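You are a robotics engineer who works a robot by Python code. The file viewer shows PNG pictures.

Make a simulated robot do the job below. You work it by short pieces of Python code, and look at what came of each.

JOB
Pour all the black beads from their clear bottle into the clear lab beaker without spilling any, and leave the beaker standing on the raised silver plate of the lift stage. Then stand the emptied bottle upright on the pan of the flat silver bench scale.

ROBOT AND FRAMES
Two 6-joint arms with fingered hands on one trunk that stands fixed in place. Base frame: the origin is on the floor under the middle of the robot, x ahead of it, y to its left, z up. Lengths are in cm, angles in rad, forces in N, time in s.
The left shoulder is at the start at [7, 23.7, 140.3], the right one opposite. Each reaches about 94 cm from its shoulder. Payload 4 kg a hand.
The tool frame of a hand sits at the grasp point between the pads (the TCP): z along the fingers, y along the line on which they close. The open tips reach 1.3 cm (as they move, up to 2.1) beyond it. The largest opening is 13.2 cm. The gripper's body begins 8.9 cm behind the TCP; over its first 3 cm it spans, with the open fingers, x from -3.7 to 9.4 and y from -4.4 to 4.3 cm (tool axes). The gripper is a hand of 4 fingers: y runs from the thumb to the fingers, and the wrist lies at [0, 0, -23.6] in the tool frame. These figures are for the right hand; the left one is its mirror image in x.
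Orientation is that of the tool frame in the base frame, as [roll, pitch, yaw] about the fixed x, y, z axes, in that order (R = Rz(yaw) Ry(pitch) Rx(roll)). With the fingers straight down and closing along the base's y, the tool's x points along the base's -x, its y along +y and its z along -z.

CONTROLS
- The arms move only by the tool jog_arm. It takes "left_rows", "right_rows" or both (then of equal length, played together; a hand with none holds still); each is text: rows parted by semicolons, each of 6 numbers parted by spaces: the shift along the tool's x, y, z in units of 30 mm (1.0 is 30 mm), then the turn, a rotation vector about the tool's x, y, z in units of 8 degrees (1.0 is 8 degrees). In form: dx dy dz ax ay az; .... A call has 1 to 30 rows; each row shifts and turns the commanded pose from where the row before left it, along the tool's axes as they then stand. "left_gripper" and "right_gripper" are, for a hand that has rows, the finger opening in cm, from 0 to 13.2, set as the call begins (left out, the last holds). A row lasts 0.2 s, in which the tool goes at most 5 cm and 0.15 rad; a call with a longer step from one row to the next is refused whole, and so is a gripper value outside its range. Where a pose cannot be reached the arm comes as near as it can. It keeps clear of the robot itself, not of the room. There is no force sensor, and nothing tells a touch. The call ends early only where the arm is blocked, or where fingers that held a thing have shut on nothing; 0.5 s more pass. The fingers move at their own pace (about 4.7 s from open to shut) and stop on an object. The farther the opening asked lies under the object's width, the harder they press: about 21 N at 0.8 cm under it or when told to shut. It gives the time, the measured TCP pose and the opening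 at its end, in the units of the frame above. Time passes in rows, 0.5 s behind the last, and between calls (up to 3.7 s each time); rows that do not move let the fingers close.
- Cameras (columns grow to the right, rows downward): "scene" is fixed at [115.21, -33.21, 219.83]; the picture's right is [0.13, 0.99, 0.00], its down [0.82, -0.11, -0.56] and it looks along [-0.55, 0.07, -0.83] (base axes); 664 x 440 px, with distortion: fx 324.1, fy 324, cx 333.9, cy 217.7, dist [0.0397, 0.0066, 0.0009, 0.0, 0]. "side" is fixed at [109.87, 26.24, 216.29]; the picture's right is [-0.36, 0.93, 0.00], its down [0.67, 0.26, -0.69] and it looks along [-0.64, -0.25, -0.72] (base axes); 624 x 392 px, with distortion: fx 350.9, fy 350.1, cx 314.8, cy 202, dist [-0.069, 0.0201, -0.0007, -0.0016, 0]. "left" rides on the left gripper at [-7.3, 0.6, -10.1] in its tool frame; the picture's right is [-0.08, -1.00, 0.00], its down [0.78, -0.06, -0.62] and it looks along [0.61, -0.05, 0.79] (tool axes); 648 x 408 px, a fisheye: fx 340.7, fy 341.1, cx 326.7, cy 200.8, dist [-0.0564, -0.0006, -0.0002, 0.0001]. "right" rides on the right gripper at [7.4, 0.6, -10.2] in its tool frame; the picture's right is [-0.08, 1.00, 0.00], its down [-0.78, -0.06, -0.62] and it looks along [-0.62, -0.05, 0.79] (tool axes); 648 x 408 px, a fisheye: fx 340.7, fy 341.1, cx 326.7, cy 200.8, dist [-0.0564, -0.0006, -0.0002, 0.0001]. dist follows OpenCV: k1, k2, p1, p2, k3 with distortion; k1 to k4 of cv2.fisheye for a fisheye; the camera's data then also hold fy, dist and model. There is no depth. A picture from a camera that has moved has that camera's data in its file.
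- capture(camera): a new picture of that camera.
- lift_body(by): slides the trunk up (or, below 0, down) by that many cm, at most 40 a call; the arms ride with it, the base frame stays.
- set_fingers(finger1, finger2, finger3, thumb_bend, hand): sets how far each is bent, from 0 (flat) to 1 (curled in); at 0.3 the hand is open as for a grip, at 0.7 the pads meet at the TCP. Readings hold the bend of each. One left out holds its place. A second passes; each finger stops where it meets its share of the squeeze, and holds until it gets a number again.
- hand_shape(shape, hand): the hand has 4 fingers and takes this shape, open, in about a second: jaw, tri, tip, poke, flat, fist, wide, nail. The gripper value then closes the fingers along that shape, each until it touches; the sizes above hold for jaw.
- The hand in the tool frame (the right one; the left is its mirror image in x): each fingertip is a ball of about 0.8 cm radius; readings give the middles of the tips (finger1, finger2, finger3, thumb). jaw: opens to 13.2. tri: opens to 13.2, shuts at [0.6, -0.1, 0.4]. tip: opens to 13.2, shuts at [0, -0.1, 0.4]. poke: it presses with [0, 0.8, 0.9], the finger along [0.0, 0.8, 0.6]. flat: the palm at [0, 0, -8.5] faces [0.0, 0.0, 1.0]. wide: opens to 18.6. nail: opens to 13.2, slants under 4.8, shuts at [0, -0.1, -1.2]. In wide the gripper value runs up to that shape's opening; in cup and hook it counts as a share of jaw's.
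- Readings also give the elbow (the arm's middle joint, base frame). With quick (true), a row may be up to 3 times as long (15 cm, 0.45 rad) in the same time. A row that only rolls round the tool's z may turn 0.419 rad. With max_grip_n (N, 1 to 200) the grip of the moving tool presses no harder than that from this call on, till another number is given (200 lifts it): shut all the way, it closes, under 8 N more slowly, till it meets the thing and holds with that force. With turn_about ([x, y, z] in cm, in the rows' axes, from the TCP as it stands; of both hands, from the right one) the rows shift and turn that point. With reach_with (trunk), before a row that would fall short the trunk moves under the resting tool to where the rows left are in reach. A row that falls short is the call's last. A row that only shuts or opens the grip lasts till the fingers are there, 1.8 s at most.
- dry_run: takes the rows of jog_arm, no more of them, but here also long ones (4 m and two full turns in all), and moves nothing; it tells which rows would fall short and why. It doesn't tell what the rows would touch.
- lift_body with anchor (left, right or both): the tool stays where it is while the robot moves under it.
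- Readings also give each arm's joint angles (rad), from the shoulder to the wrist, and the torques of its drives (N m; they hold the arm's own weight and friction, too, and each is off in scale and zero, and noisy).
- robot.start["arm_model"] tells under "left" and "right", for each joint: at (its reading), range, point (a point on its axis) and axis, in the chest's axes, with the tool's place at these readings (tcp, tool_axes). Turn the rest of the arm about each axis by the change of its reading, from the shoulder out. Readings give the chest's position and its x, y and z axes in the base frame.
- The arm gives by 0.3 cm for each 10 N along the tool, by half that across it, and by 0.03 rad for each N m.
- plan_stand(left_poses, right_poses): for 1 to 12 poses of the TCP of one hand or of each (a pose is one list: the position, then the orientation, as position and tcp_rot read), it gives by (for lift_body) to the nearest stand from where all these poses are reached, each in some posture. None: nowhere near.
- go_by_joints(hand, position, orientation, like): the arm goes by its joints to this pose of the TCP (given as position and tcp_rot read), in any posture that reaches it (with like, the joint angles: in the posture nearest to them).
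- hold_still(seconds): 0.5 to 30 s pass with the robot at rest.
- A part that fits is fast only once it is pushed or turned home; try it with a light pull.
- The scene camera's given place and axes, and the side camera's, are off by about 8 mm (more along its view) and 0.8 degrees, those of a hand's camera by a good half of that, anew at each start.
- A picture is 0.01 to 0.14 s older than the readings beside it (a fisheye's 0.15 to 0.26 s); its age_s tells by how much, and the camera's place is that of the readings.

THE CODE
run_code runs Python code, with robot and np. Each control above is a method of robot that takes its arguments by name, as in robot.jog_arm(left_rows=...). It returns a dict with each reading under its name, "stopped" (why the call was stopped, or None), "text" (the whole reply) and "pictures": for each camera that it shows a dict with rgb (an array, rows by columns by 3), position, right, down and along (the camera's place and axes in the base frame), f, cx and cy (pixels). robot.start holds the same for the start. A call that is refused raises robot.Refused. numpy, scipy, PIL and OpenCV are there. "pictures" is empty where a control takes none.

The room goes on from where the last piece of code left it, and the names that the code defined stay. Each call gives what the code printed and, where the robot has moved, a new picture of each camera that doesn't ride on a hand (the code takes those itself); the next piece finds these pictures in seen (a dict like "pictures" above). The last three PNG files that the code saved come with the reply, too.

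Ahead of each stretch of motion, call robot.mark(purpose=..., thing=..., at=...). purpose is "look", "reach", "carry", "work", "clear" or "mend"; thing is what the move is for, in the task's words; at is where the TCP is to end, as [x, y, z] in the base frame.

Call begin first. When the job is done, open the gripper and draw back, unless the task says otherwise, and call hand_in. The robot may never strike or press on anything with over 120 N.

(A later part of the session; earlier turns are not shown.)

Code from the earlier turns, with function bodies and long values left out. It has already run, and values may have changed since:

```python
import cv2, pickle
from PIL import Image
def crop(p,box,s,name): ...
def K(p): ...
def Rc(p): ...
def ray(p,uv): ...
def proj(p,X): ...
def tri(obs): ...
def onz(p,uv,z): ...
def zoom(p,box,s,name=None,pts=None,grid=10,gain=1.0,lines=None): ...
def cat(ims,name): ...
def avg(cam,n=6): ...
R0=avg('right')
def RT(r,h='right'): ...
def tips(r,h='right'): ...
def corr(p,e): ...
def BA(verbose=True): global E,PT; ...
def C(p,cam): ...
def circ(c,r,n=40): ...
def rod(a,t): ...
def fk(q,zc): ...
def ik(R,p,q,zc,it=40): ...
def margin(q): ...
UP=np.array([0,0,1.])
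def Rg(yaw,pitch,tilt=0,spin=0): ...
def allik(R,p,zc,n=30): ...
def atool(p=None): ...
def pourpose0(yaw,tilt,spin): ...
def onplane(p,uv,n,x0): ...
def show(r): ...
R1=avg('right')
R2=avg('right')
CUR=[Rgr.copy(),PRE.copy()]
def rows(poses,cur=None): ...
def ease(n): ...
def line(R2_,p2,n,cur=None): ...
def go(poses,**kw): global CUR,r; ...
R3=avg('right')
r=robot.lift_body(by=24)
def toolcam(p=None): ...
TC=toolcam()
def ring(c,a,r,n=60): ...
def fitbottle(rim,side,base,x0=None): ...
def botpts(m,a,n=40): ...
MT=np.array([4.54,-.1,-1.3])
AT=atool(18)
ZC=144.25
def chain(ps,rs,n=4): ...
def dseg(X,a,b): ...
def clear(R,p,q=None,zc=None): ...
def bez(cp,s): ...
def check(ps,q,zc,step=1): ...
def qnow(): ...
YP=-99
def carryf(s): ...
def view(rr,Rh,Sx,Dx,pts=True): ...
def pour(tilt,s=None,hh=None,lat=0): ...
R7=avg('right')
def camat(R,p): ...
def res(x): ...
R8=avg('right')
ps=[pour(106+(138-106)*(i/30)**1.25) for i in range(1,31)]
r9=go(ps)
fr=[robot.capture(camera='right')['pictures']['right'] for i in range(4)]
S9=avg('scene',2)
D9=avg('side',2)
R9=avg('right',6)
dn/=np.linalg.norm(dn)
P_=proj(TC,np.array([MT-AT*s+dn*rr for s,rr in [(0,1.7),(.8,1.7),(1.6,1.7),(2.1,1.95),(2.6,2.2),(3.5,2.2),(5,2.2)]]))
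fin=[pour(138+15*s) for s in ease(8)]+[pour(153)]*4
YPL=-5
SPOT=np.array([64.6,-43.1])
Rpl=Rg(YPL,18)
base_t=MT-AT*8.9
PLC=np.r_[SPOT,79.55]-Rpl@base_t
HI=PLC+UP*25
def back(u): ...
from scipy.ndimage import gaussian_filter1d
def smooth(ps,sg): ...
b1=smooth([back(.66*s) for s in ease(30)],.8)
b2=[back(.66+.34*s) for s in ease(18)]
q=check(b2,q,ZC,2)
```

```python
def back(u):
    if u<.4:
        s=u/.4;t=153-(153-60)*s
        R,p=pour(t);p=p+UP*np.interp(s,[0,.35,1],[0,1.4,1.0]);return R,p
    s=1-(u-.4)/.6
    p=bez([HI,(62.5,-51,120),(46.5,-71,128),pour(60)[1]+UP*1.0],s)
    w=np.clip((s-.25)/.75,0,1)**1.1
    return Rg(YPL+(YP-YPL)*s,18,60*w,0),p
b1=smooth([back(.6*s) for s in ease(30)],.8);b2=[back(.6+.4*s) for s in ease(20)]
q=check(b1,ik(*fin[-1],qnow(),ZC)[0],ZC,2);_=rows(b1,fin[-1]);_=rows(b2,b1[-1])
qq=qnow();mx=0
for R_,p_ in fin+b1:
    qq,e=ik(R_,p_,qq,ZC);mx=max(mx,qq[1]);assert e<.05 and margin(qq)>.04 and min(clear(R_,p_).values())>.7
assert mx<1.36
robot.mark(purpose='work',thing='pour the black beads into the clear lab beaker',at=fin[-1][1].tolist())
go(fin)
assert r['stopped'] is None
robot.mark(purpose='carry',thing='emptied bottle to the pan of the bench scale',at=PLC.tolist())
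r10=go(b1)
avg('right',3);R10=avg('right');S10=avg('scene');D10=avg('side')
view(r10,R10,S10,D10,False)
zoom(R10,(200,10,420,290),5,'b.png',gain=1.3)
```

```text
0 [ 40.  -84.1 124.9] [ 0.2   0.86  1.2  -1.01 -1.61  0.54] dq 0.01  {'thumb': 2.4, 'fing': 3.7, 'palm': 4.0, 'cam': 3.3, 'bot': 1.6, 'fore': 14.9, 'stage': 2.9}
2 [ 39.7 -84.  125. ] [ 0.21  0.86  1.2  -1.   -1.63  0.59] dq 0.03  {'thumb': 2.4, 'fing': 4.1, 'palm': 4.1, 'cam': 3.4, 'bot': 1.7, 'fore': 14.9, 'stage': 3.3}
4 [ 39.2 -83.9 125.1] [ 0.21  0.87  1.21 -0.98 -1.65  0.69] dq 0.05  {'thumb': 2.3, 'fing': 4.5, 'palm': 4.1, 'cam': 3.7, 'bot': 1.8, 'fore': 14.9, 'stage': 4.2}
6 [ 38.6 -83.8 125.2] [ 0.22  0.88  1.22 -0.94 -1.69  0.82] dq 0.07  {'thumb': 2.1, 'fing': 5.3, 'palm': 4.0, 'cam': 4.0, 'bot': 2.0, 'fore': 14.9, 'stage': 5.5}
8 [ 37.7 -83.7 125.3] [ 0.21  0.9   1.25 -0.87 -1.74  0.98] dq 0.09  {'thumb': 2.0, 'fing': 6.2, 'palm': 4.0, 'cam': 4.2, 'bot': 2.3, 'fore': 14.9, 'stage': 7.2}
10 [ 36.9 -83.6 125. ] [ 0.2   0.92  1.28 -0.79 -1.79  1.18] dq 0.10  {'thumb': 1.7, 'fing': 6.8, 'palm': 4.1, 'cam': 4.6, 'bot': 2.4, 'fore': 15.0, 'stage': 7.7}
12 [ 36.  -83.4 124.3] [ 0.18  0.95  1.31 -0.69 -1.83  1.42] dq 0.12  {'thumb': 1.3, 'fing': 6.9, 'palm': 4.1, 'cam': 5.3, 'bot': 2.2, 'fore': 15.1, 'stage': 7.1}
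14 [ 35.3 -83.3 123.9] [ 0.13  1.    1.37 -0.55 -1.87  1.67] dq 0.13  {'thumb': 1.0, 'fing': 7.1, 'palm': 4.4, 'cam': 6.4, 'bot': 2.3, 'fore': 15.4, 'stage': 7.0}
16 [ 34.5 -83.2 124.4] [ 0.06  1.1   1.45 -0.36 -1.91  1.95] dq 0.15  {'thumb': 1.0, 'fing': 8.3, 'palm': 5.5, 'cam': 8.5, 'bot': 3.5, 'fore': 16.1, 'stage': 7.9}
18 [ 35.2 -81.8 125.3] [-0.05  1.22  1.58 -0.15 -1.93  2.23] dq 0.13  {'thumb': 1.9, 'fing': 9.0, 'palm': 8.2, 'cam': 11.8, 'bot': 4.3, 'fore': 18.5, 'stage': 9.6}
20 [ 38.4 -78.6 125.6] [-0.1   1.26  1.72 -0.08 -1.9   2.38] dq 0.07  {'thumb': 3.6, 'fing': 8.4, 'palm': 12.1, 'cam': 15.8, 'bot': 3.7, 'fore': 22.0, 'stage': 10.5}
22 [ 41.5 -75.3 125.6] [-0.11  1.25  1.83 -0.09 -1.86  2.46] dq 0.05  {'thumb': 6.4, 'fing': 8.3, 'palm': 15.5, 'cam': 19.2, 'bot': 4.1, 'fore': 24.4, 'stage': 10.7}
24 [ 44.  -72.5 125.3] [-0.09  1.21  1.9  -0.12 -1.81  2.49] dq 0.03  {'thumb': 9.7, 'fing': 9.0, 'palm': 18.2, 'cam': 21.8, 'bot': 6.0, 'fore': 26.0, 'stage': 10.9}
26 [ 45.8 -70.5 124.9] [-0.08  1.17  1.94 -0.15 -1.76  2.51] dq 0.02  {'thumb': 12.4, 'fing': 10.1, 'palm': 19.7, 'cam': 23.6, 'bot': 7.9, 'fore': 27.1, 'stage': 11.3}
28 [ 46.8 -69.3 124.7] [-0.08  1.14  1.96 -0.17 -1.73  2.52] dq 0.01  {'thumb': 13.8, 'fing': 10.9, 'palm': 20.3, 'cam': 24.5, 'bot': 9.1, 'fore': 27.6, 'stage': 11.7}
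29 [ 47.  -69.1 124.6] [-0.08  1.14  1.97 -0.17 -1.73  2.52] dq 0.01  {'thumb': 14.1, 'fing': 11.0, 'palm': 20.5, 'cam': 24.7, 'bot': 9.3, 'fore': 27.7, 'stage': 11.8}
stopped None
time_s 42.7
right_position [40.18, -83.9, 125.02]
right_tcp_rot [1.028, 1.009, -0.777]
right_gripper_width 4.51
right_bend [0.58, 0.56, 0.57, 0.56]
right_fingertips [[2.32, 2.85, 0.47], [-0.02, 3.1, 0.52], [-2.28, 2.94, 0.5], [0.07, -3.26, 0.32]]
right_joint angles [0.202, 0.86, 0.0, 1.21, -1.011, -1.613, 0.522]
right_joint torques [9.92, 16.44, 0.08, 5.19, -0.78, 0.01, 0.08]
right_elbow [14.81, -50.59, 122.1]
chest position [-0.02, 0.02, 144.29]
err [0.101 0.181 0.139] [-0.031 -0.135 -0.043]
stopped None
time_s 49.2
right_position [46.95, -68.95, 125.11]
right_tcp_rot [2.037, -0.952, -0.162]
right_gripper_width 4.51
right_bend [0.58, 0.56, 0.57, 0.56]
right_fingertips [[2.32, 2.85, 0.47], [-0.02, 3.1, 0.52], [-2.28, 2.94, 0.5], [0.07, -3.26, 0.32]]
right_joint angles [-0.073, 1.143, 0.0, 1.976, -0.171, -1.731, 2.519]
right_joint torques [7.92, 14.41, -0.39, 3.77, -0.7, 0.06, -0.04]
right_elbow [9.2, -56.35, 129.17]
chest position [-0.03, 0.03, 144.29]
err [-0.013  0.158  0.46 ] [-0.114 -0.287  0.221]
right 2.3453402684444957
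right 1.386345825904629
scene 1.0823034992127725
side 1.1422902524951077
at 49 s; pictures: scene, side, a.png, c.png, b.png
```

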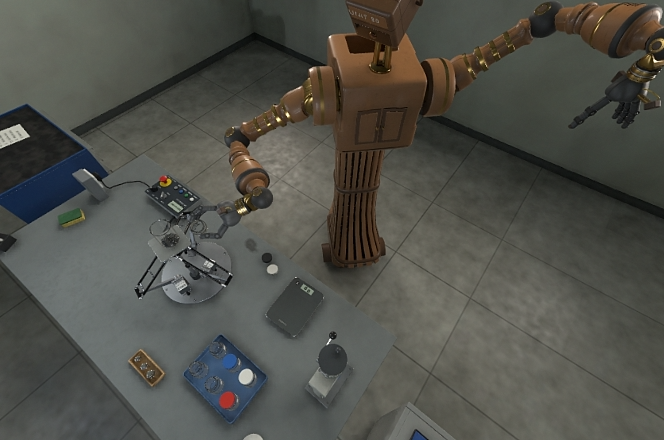

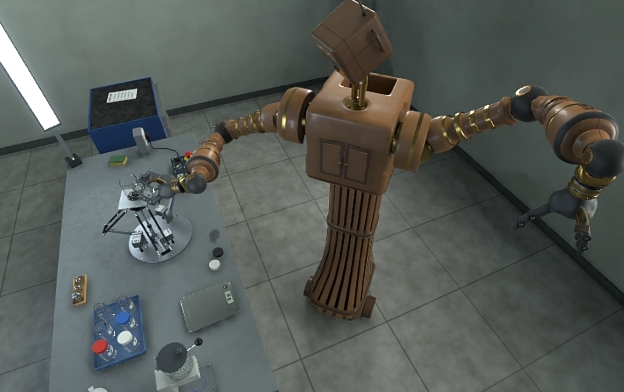

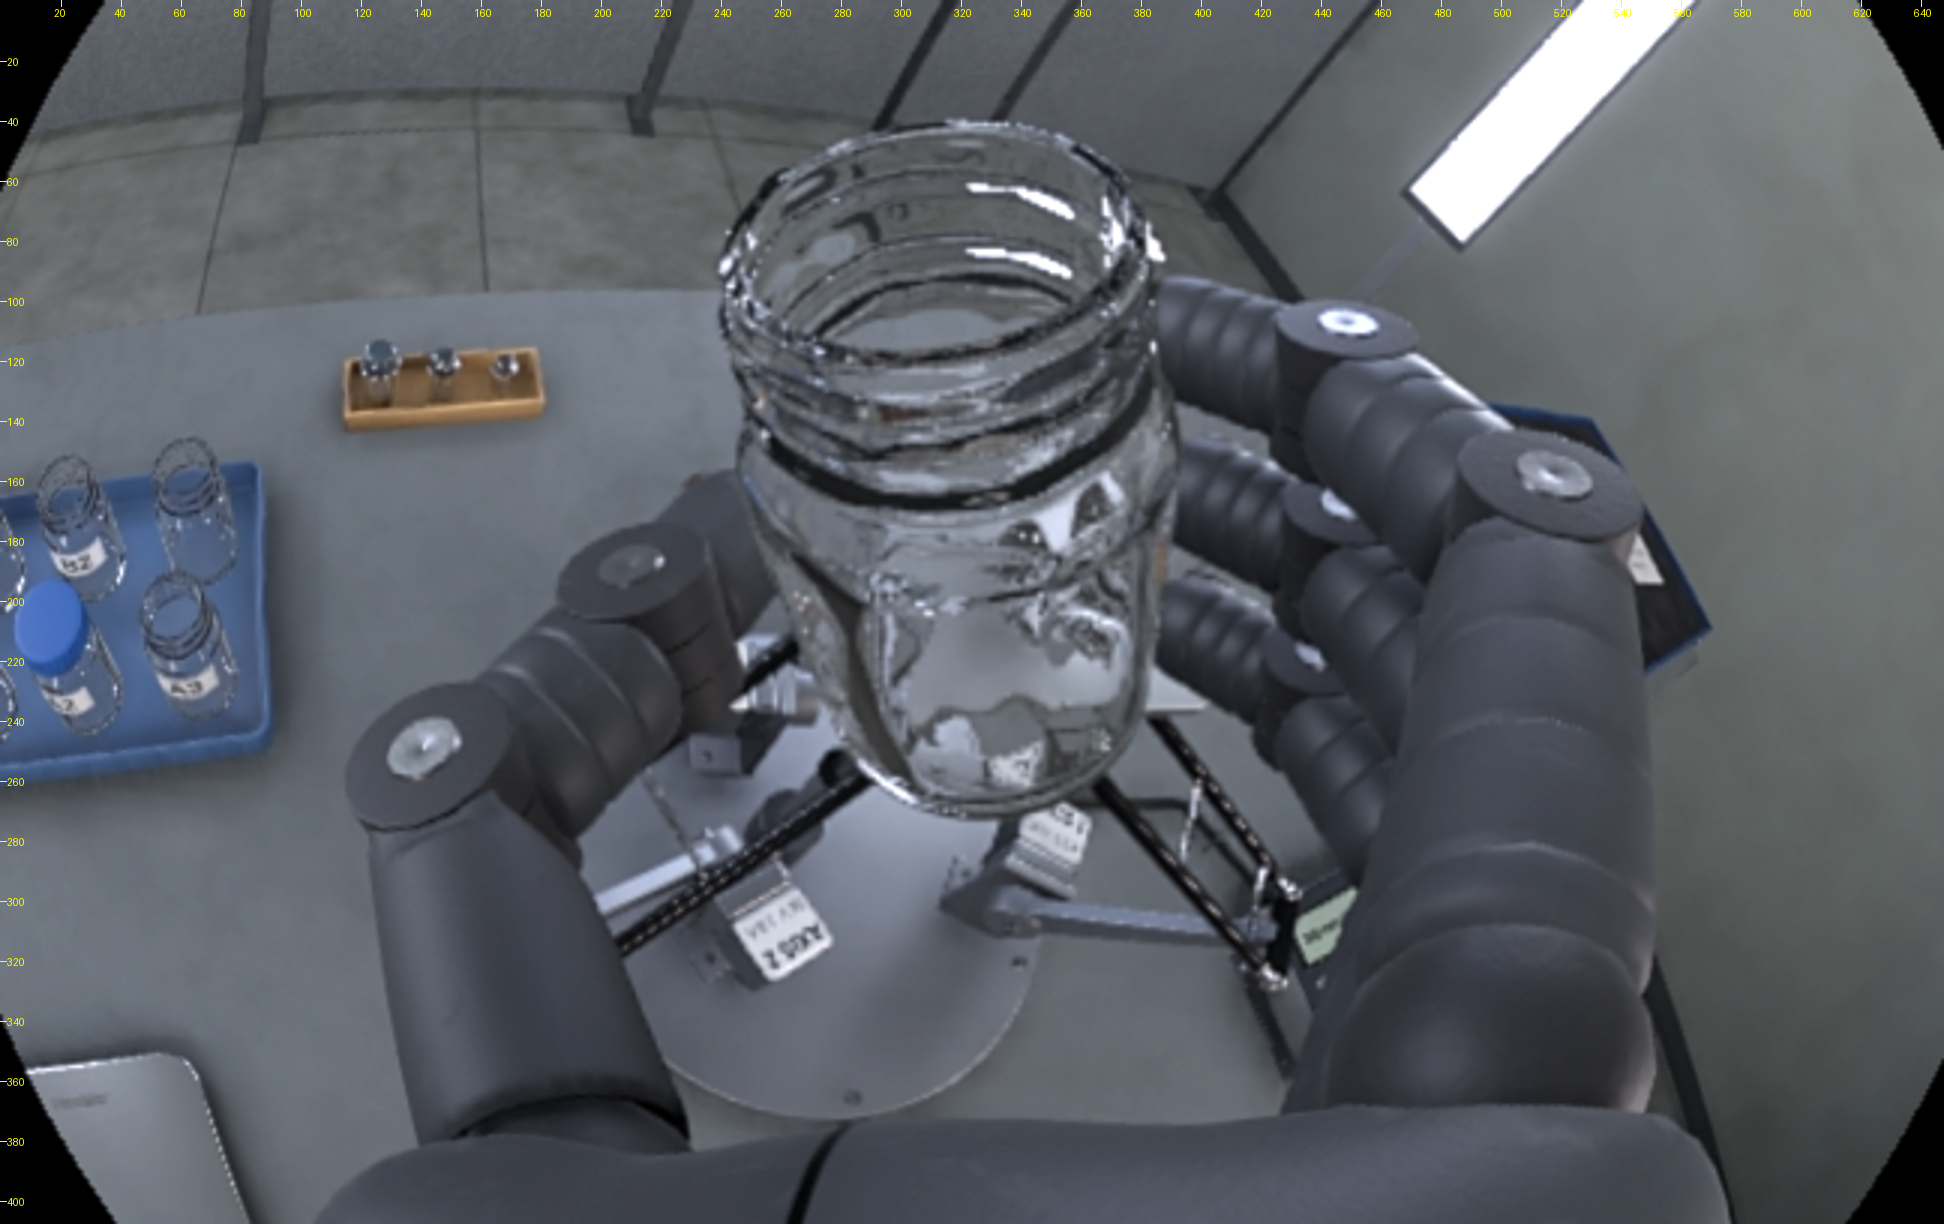

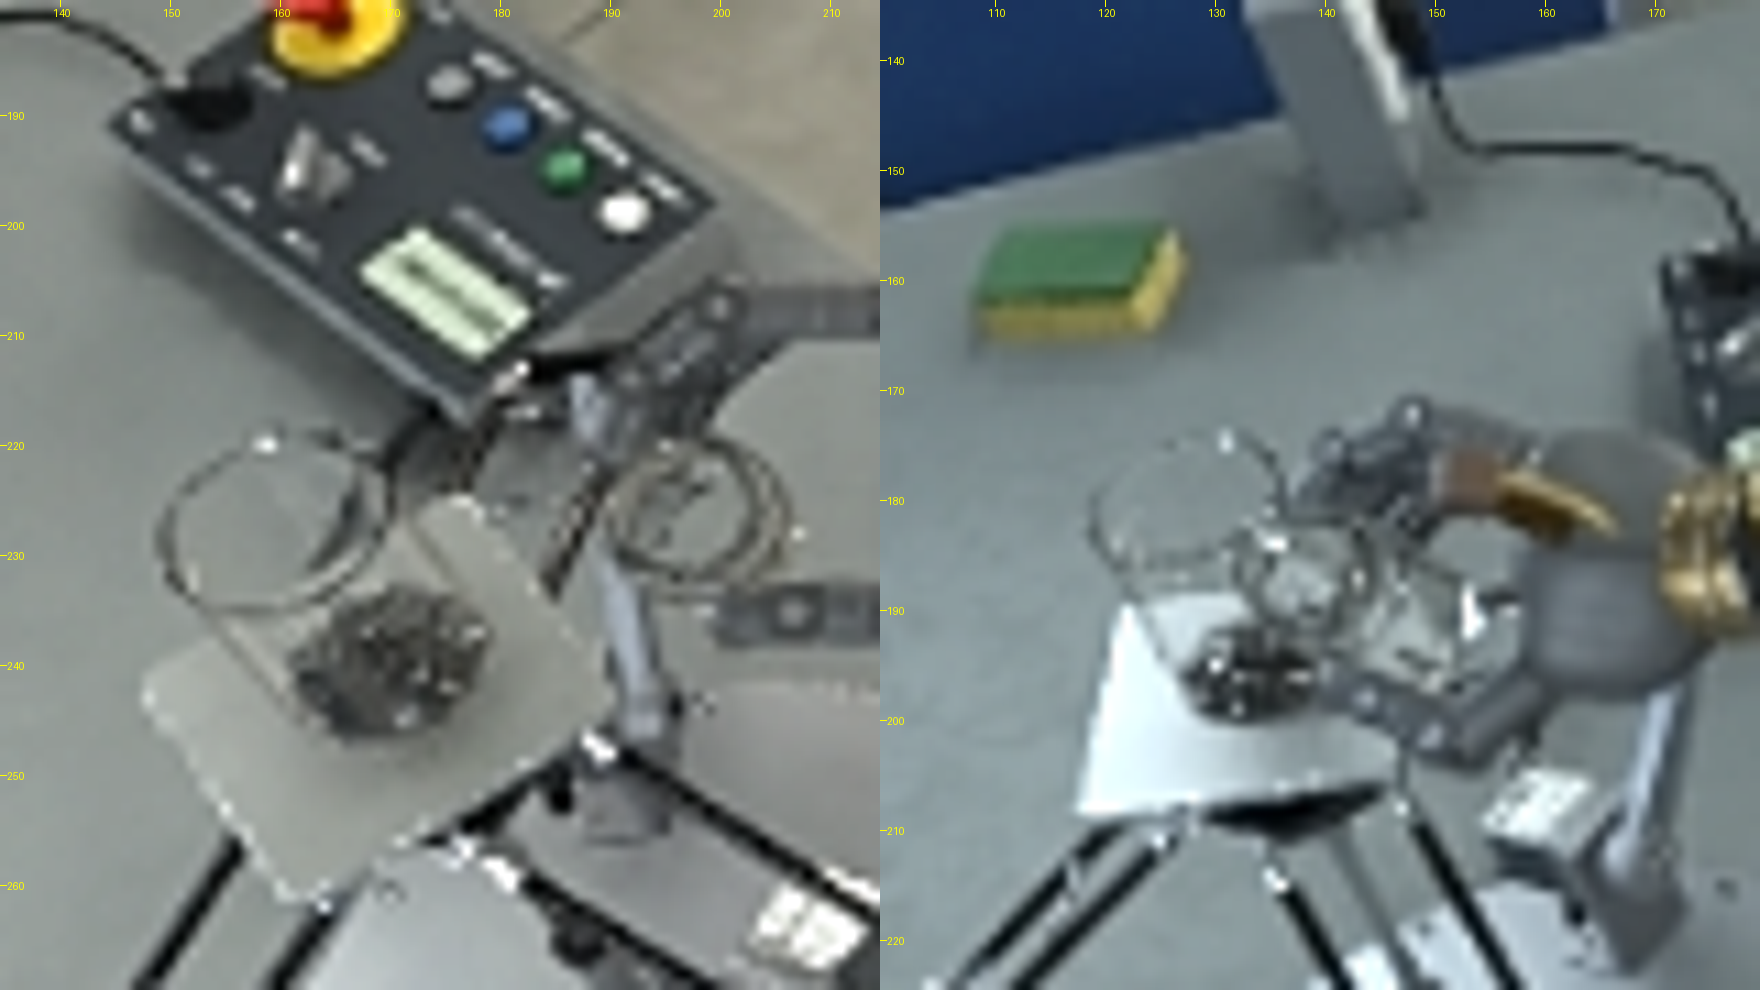

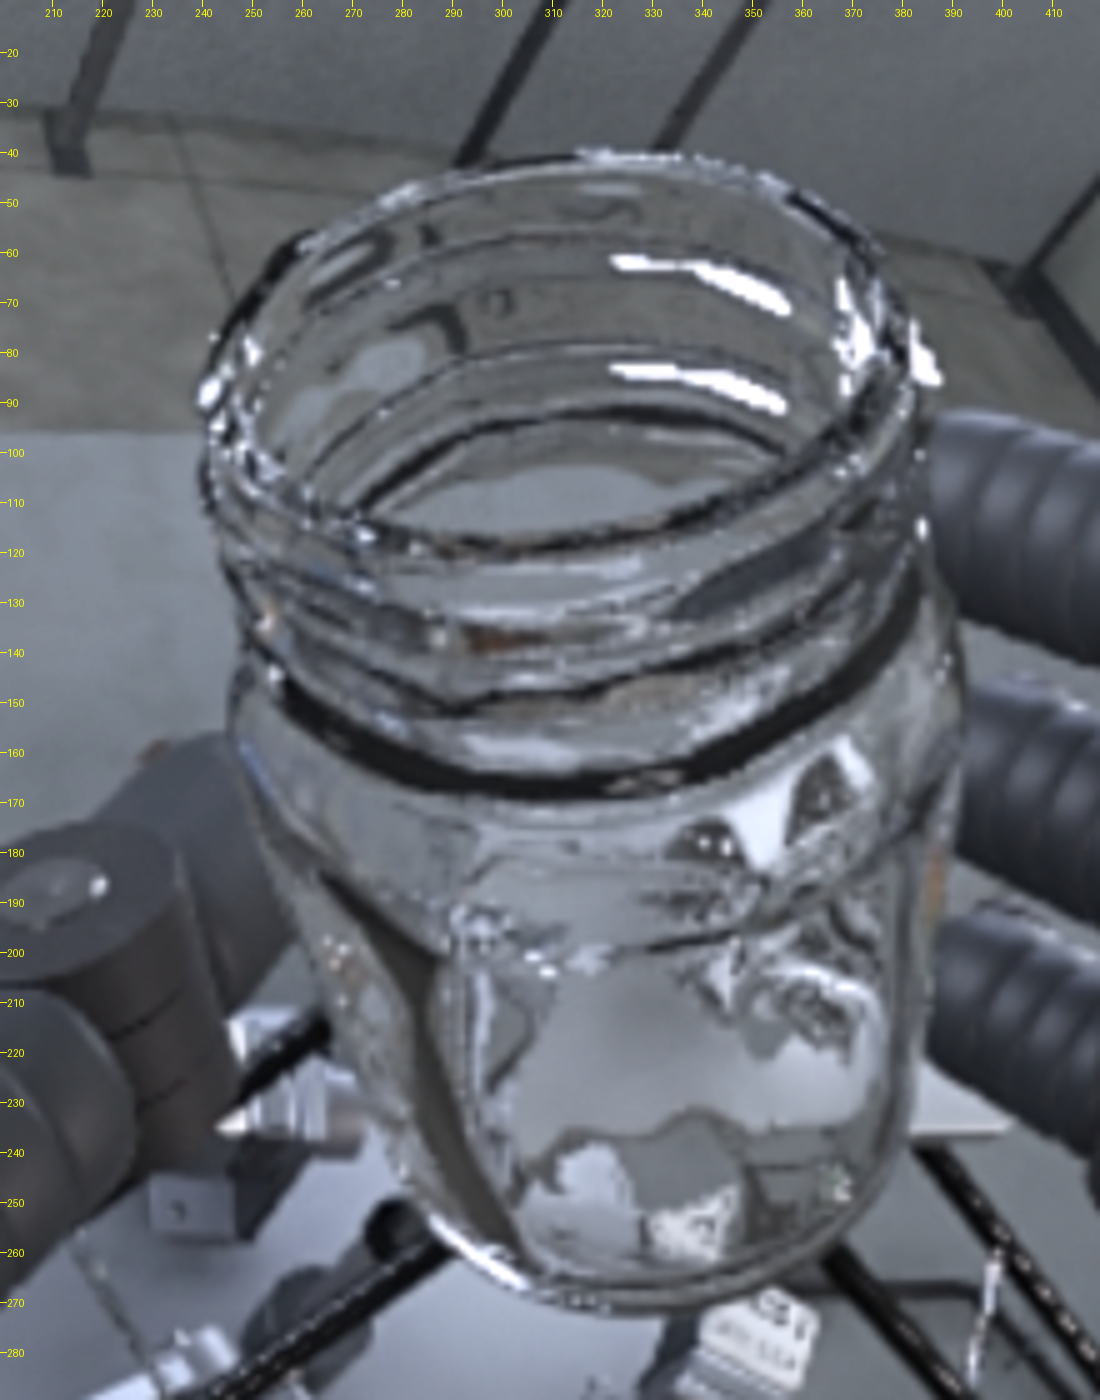

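```python
q=check(b2,qnow(),ZC,4)
r11=go(b2)
avg('right',3);R11=avg('right');S11=avg('scene');D11=avg('side')
zoom(R11,(0,0,648,408),3,'a.png',grid=20,gain=1.2)
# top-down rectified views of the scale logo at several heights
def rect(cam,img,c,half,z,res=.04):
    g=np.arange(-half,half,res);X,Y=np.meshgrid(c[0]+g,c[1]+g,indexing='ij')
    uv=proj(cam,np.c_[X.ravel(),Y.ravel(),np.full(X.size,z)]).reshape(*X.shape,2).astype(np.float32)
    return cv2.remap(img,uv[...,0],uv[...,1],cv2.INTER_CUBIC)
lc=onz(C(R2,'right'),(209,223),79.55);print(lc)
cat([Image.fromarray(rect(C(x,'right'),x['rgb'],lc,7,79.55)) for x in (R0,R1,R2,R10,R11)],'b.png')
cat([zoom(S11,(125,190,245,320),7,gain=1.4),zoom(D11,(95,150,215,280),7,gain=1.2)],'c.png')
```

```text
0 [ 47.2 -68.9 124.6] [-0.08  1.13  1.97 -0.18 -1.72  2.52] dq 0.01  {'thumb': 14.4, 'fing': 11.2, 'palm': 20.6, 'cam': 24.8, 'bot': 9.6, 'fore': 27.8, 'stage': 11.9}
4 [ 50.9 -64.4 123.3] [-0.06  1.03  2.03 -0.23 -1.58  2.54] dq 0.05  {'thumb': 20.4, 'fing': 15.3, 'palm': 23.3, 'cam': 27.9, 'bot': 15.0, 'fore': 29.7, 'stage': 14.4}
8 [ 57.  -56.4 119.8] [-0.07  0.85  2.05 -0.26 -1.25  2.59] dq 0.10  {'thumb': 30.8, 'fing': 23.7, 'palm': 28.3, 'cam': 31.9, 'bot': 25.5, 'fore': 32.2, 'stage': 19.7}
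12 [ 62.  -48.7 114.7] [-0.08  0.7   1.97 -0.17 -0.84  2.49] dq 0.09  {'thumb': 38.8, 'fing': 31.2, 'palm': 33.1, 'cam': 35.1, 'bot': 35.2, 'fore': 33.6, 'stage': 21.9}
16 [ 64.1 -44.2 110.1] [-0.08  0.62  1.85  0.03 -0.56  2.19] dq 0.07  {'thumb': 41.7, 'fing': 35.0, 'palm': 35.3, 'cam': 37.7, 'bot': 40.3, 'fore': 33.8, 'stage': 21.8}
19 [ 64.4 -43.2 108.7] [-0.08  0.6   1.8   0.14 -0.48  2.06] dq 0.02  {'thumb': 42.1, 'fing': 35.8, 'palm': 35.4, 'cam': 38.2, 'bot': 41.3, 'fore': 33.6, 'stage': 21.4}
stopped None
time_s 53.5
right_position [64.58, -43.08, 108.95]
right_tcp_rot [-3.141, -1.261, -0.086]
right_gripper_width 4.51
right_bend [0.58, 0.56, 0.57, 0.56]
right_fingertips [[2.32, 2.85, 0.47], [-0.02, 3.1, 0.52], [-2.28, 2.94, 0.5], [0.07, -3.26, 0.32]]
right_joint angles [-0.073, 0.602, 0.0, 1.806, 0.143, -0.482, 2.054]
right_joint torques [7.42, 10.3, -0.57, 8.05, -0.03, 1.08, -0.04]
right_elbow [7.81, -44.15, 114.66]
chest position [-0.02, 0.03, 144.29]
err [0.155 0.105 0.22 ] [-0.011 -0.25   0.105]
right 2.8057823692335226
right 1.249119557094506
scene 1.0825828412134675
side 1.1427641574165668
[ 69.04  -46.993  79.55 ]
at 54 s; pictures: scene, side, a.png, b.png, c.png
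```

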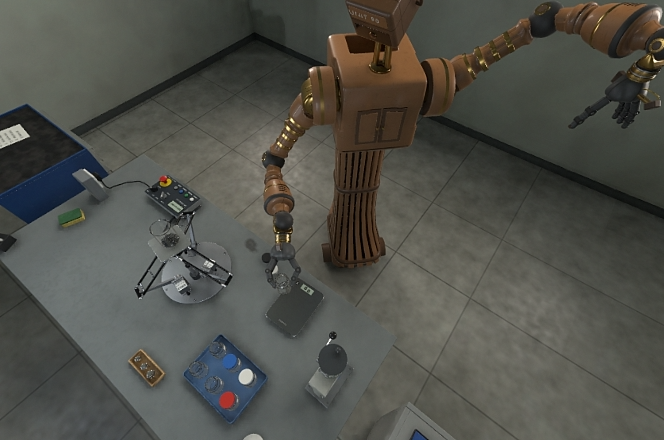

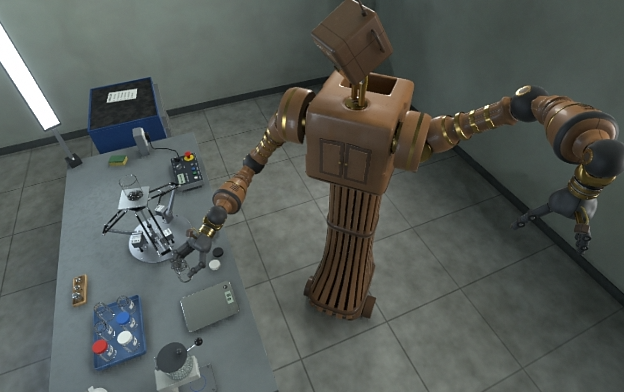

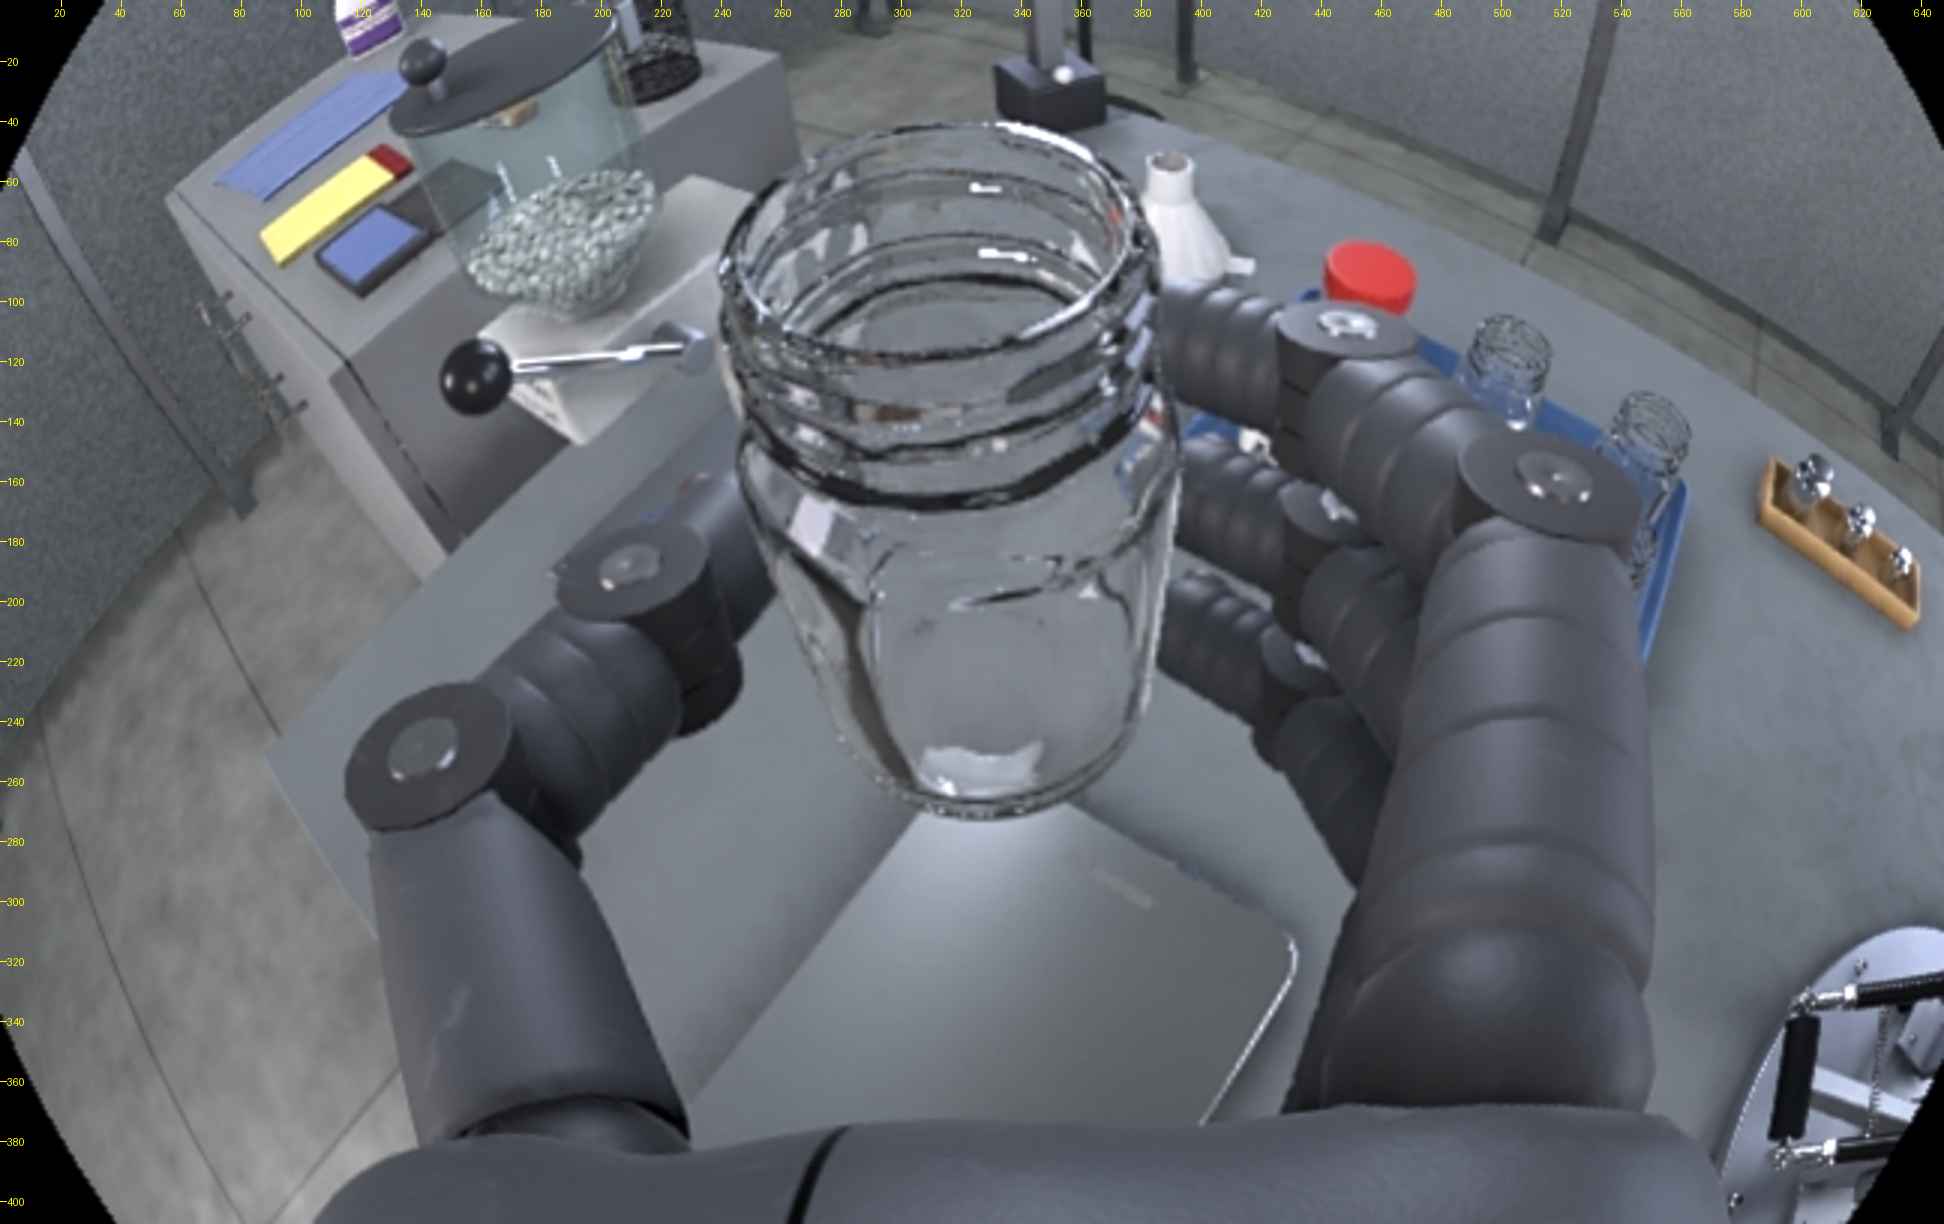

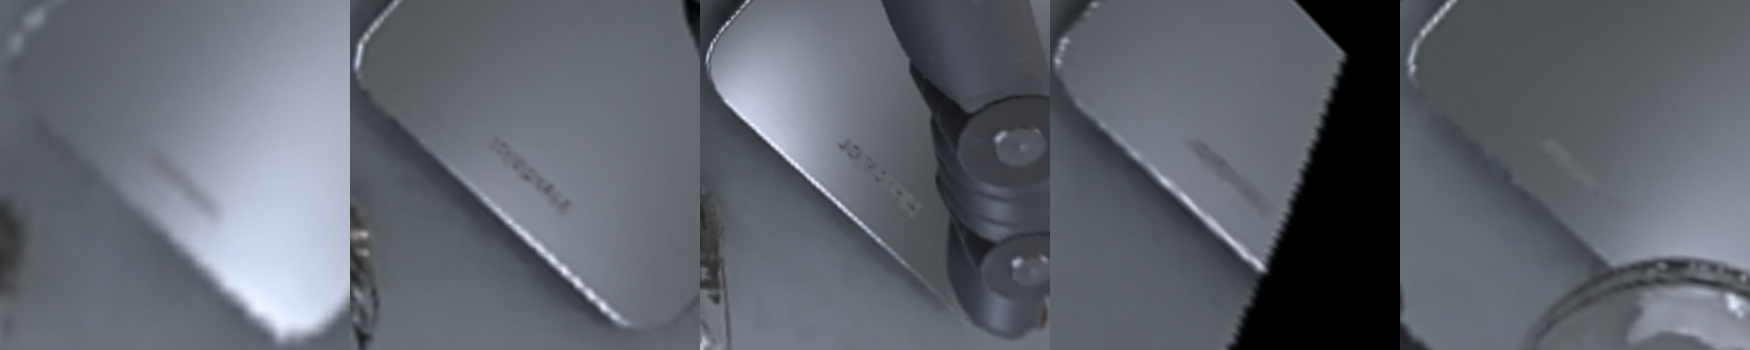

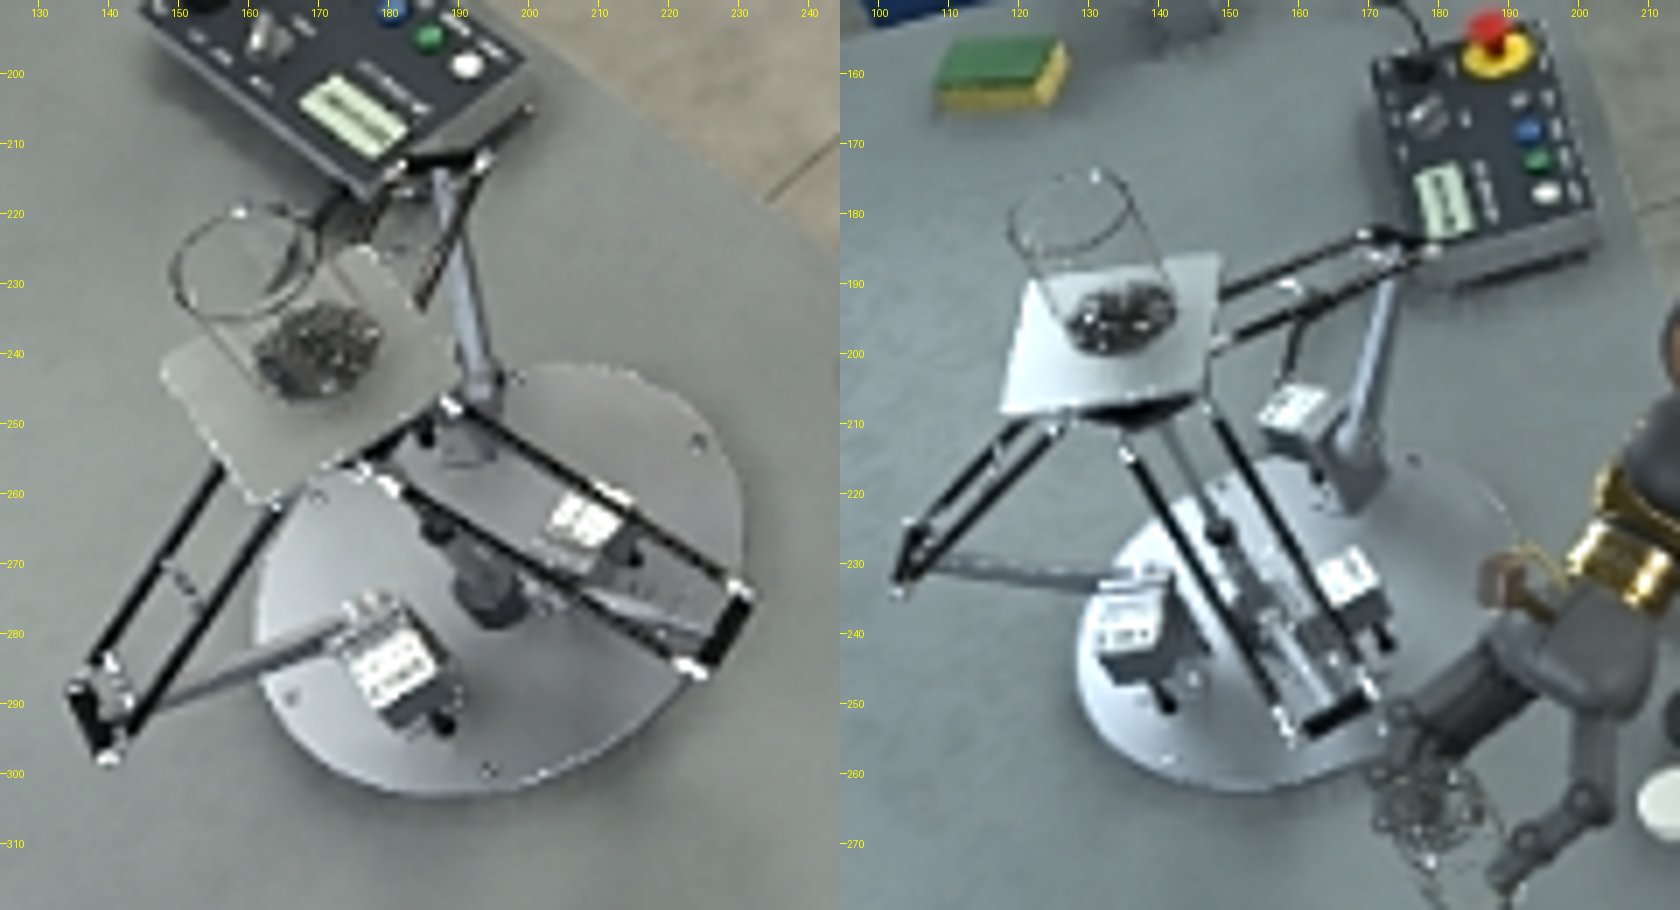

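```python
r=robot.lift_body(by=-22);show(r);r12=r;CUR[1]=CUR[1]-UP*22
avg('right',3);R12=avg('right');S12=avg('scene');D12=avg('side')
cat([zoom(x,(240,150,400,290),6,gain=1.4) for x in (R11,R12)],'a.png')
from scipy.ndimage import gaussian_filter as gf
def hp(a): a=a.astype(float).mean(2);return gf(a,2)-gf(a,10)
for c,half,prs in [((89,-44.5),4,[(R1,R2),(R1,R3)]),((80,-51),2.5,[(R1,R2)]),((67,-61),3,[(R1,R2)]),((69,-47),1.6,[(R1,R2)])]:
    for a,b in prs:
        zs=np.arange(76.5,80.5,.05);sc=[np.corrcoef(hp(rect(C(a,'right'),a['rgb'],c,half,z,.08)).ravel(),hp(rect(C(b,'right'),b['rgb'],c,half,z,.08)).ravel())[0,1] for z in zs]
        print(c,zs[np.argmax(sc)],max(sc))
cat([zoom(S12,(255,265,335,345),10,gain=1.4),zoom(D12,(170,260,250,340),10,gain=1.2)],'c.png')
```

```text
stopped None
time_s 56.8
right_position [64.61, -43.12, 87.01]
right_tcp_rot [3.141, -1.26, -0.084]
right_gripper_width 4.51
right_bend [0.58, 0.56, 0.57, 0.56]
right_fingertips [[2.32, 2.85, 0.47], [-0.02, 3.1, 0.52], [-2.28, 2.94, 0.5], [0.07, -3.26, 0.32]]
right_joint angles [-0.075, 0.604, 0.0, 1.808, 0.143, -0.482, 2.056]
right_joint torques [7.04, 9.11, -0.28, 7.64, -0.16, 1.1, -0.07]
right_elbow [7.69, -44.02, 92.56]
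chest position [-0.07, 0.0, 122.27]
right 1.8246553379443515
right 3.3677262385103903
scene 1.0809048099283807
side 1.1444844291216567
(89, -44.5) 77.89999999999992 0.8731741581168379
(89, -44.5) 78.04999999999991 0.8600381820361531
(80, -51) 79.29999999999984 0.5130758299760967
(67, -61) 76.6 0.4825792478416901
(69, -47) 80.34999999999978 0.6534515337509489
at 57 s; pictures: scene, side, a.png, c.png
```

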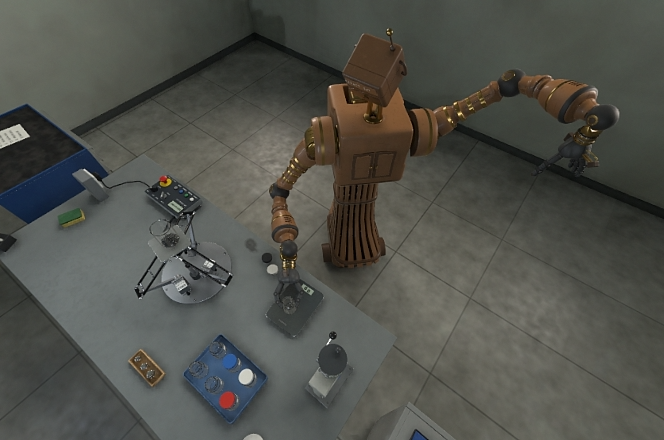

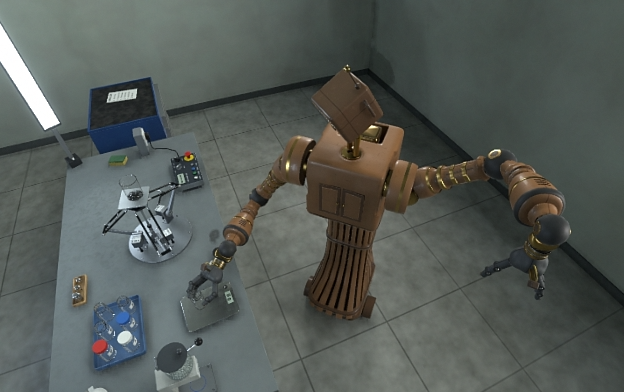

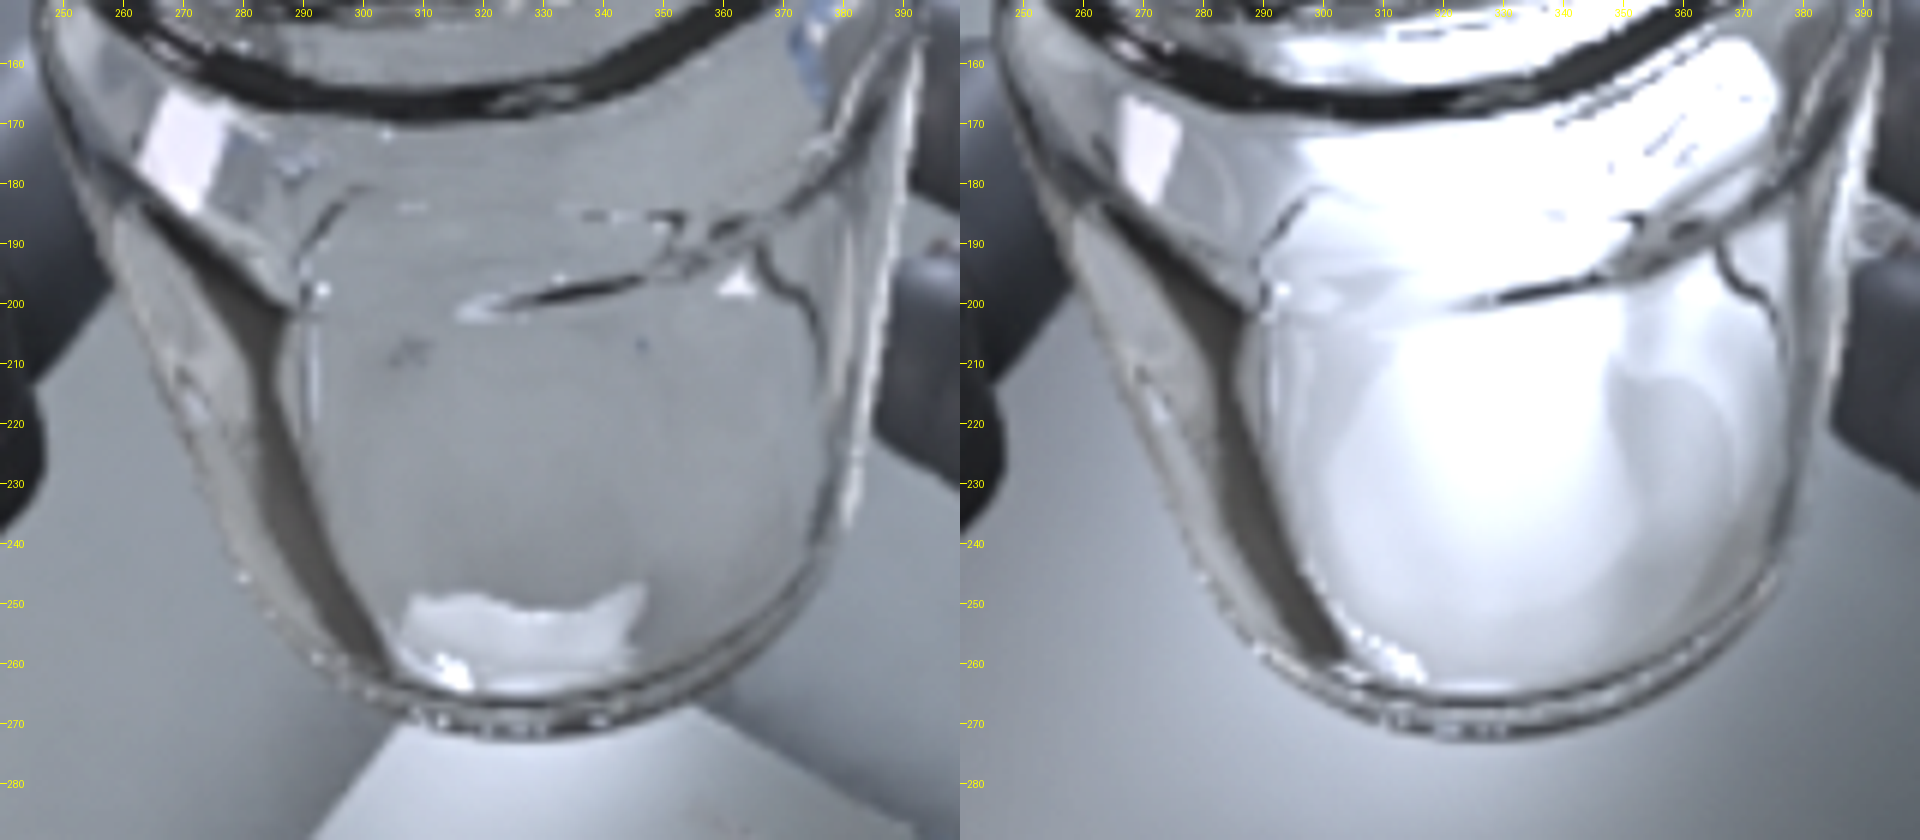

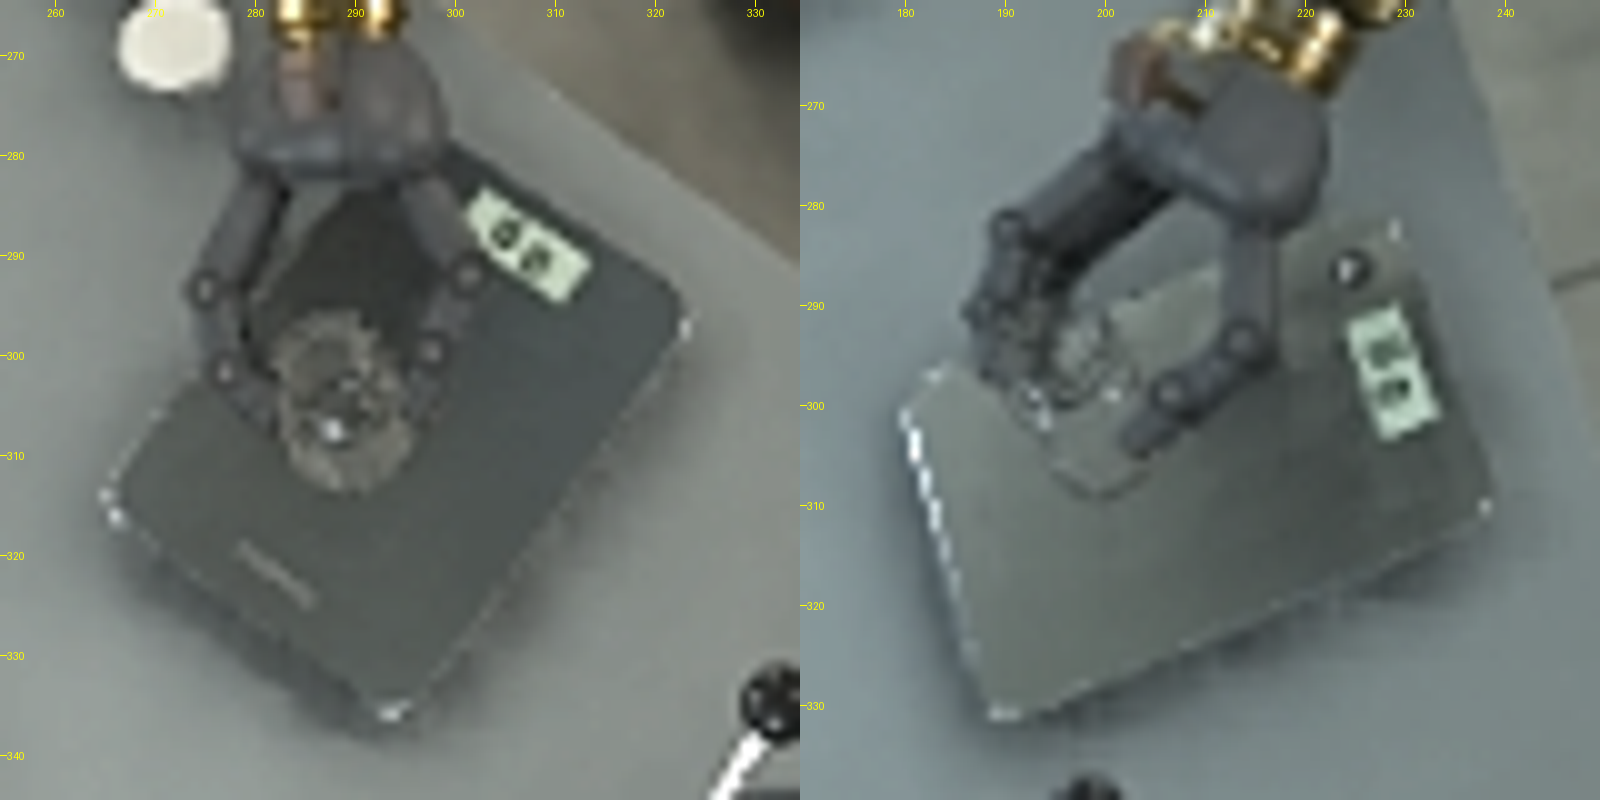

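```python
PLC=np.array([63.8,-42.65,83.65])
robot.mark(purpose='carry',thing='emptied bottle onto the pan of the bench scale',at=PLC.tolist())
r13=go(line(Rpl,PLC,9))
avg('right',3);R13=avg('right');S13=avg('scene');D13=avg('side')
cat([zoom(x,(180,20,460,320),3,gain=1.0,grid=20) for x in (R12,R13)],'a.png')
cat([zoom(S13,(255,265,335,345),10,gain=1.4),zoom(D13,(170,260,250,340),10,gain=1.2)],'c.png')
```

```text
stopped None
time_s 58.7
right_position [64.01, -42.44, 84.05]
right_tcp_rot [3.132, -1.264, -0.074]
right_gripper_width 4.51
right_bend [0.58, 0.56, 0.57, 0.56]
right_fingertips [[2.32, 2.85, 0.47], [-0.02, 3.1, 0.52], [-2.28, 2.94, 0.5], [0.07, -3.26, 0.32]]
right_joint angles [-0.093, 0.545, 0.0, 1.758, 0.103, -0.415, 2.03]
right_joint torques [5.7, 8.21, -0.39, 6.93, 0.05, 0.17, 0.01]
right_elbow [7.41, -42.38, 91.28]
chest position [-0.06, -0.01, 122.21]
err [0.21 0.21 0.4 ] [-0.201 -0.407  0.237]
right 2.1731639062507853
right 1.0952104377711607
scene 1.0826102180025075
side 1.1412843220389617
at 59 s; pictures: scene, side, a.png, c.png
```

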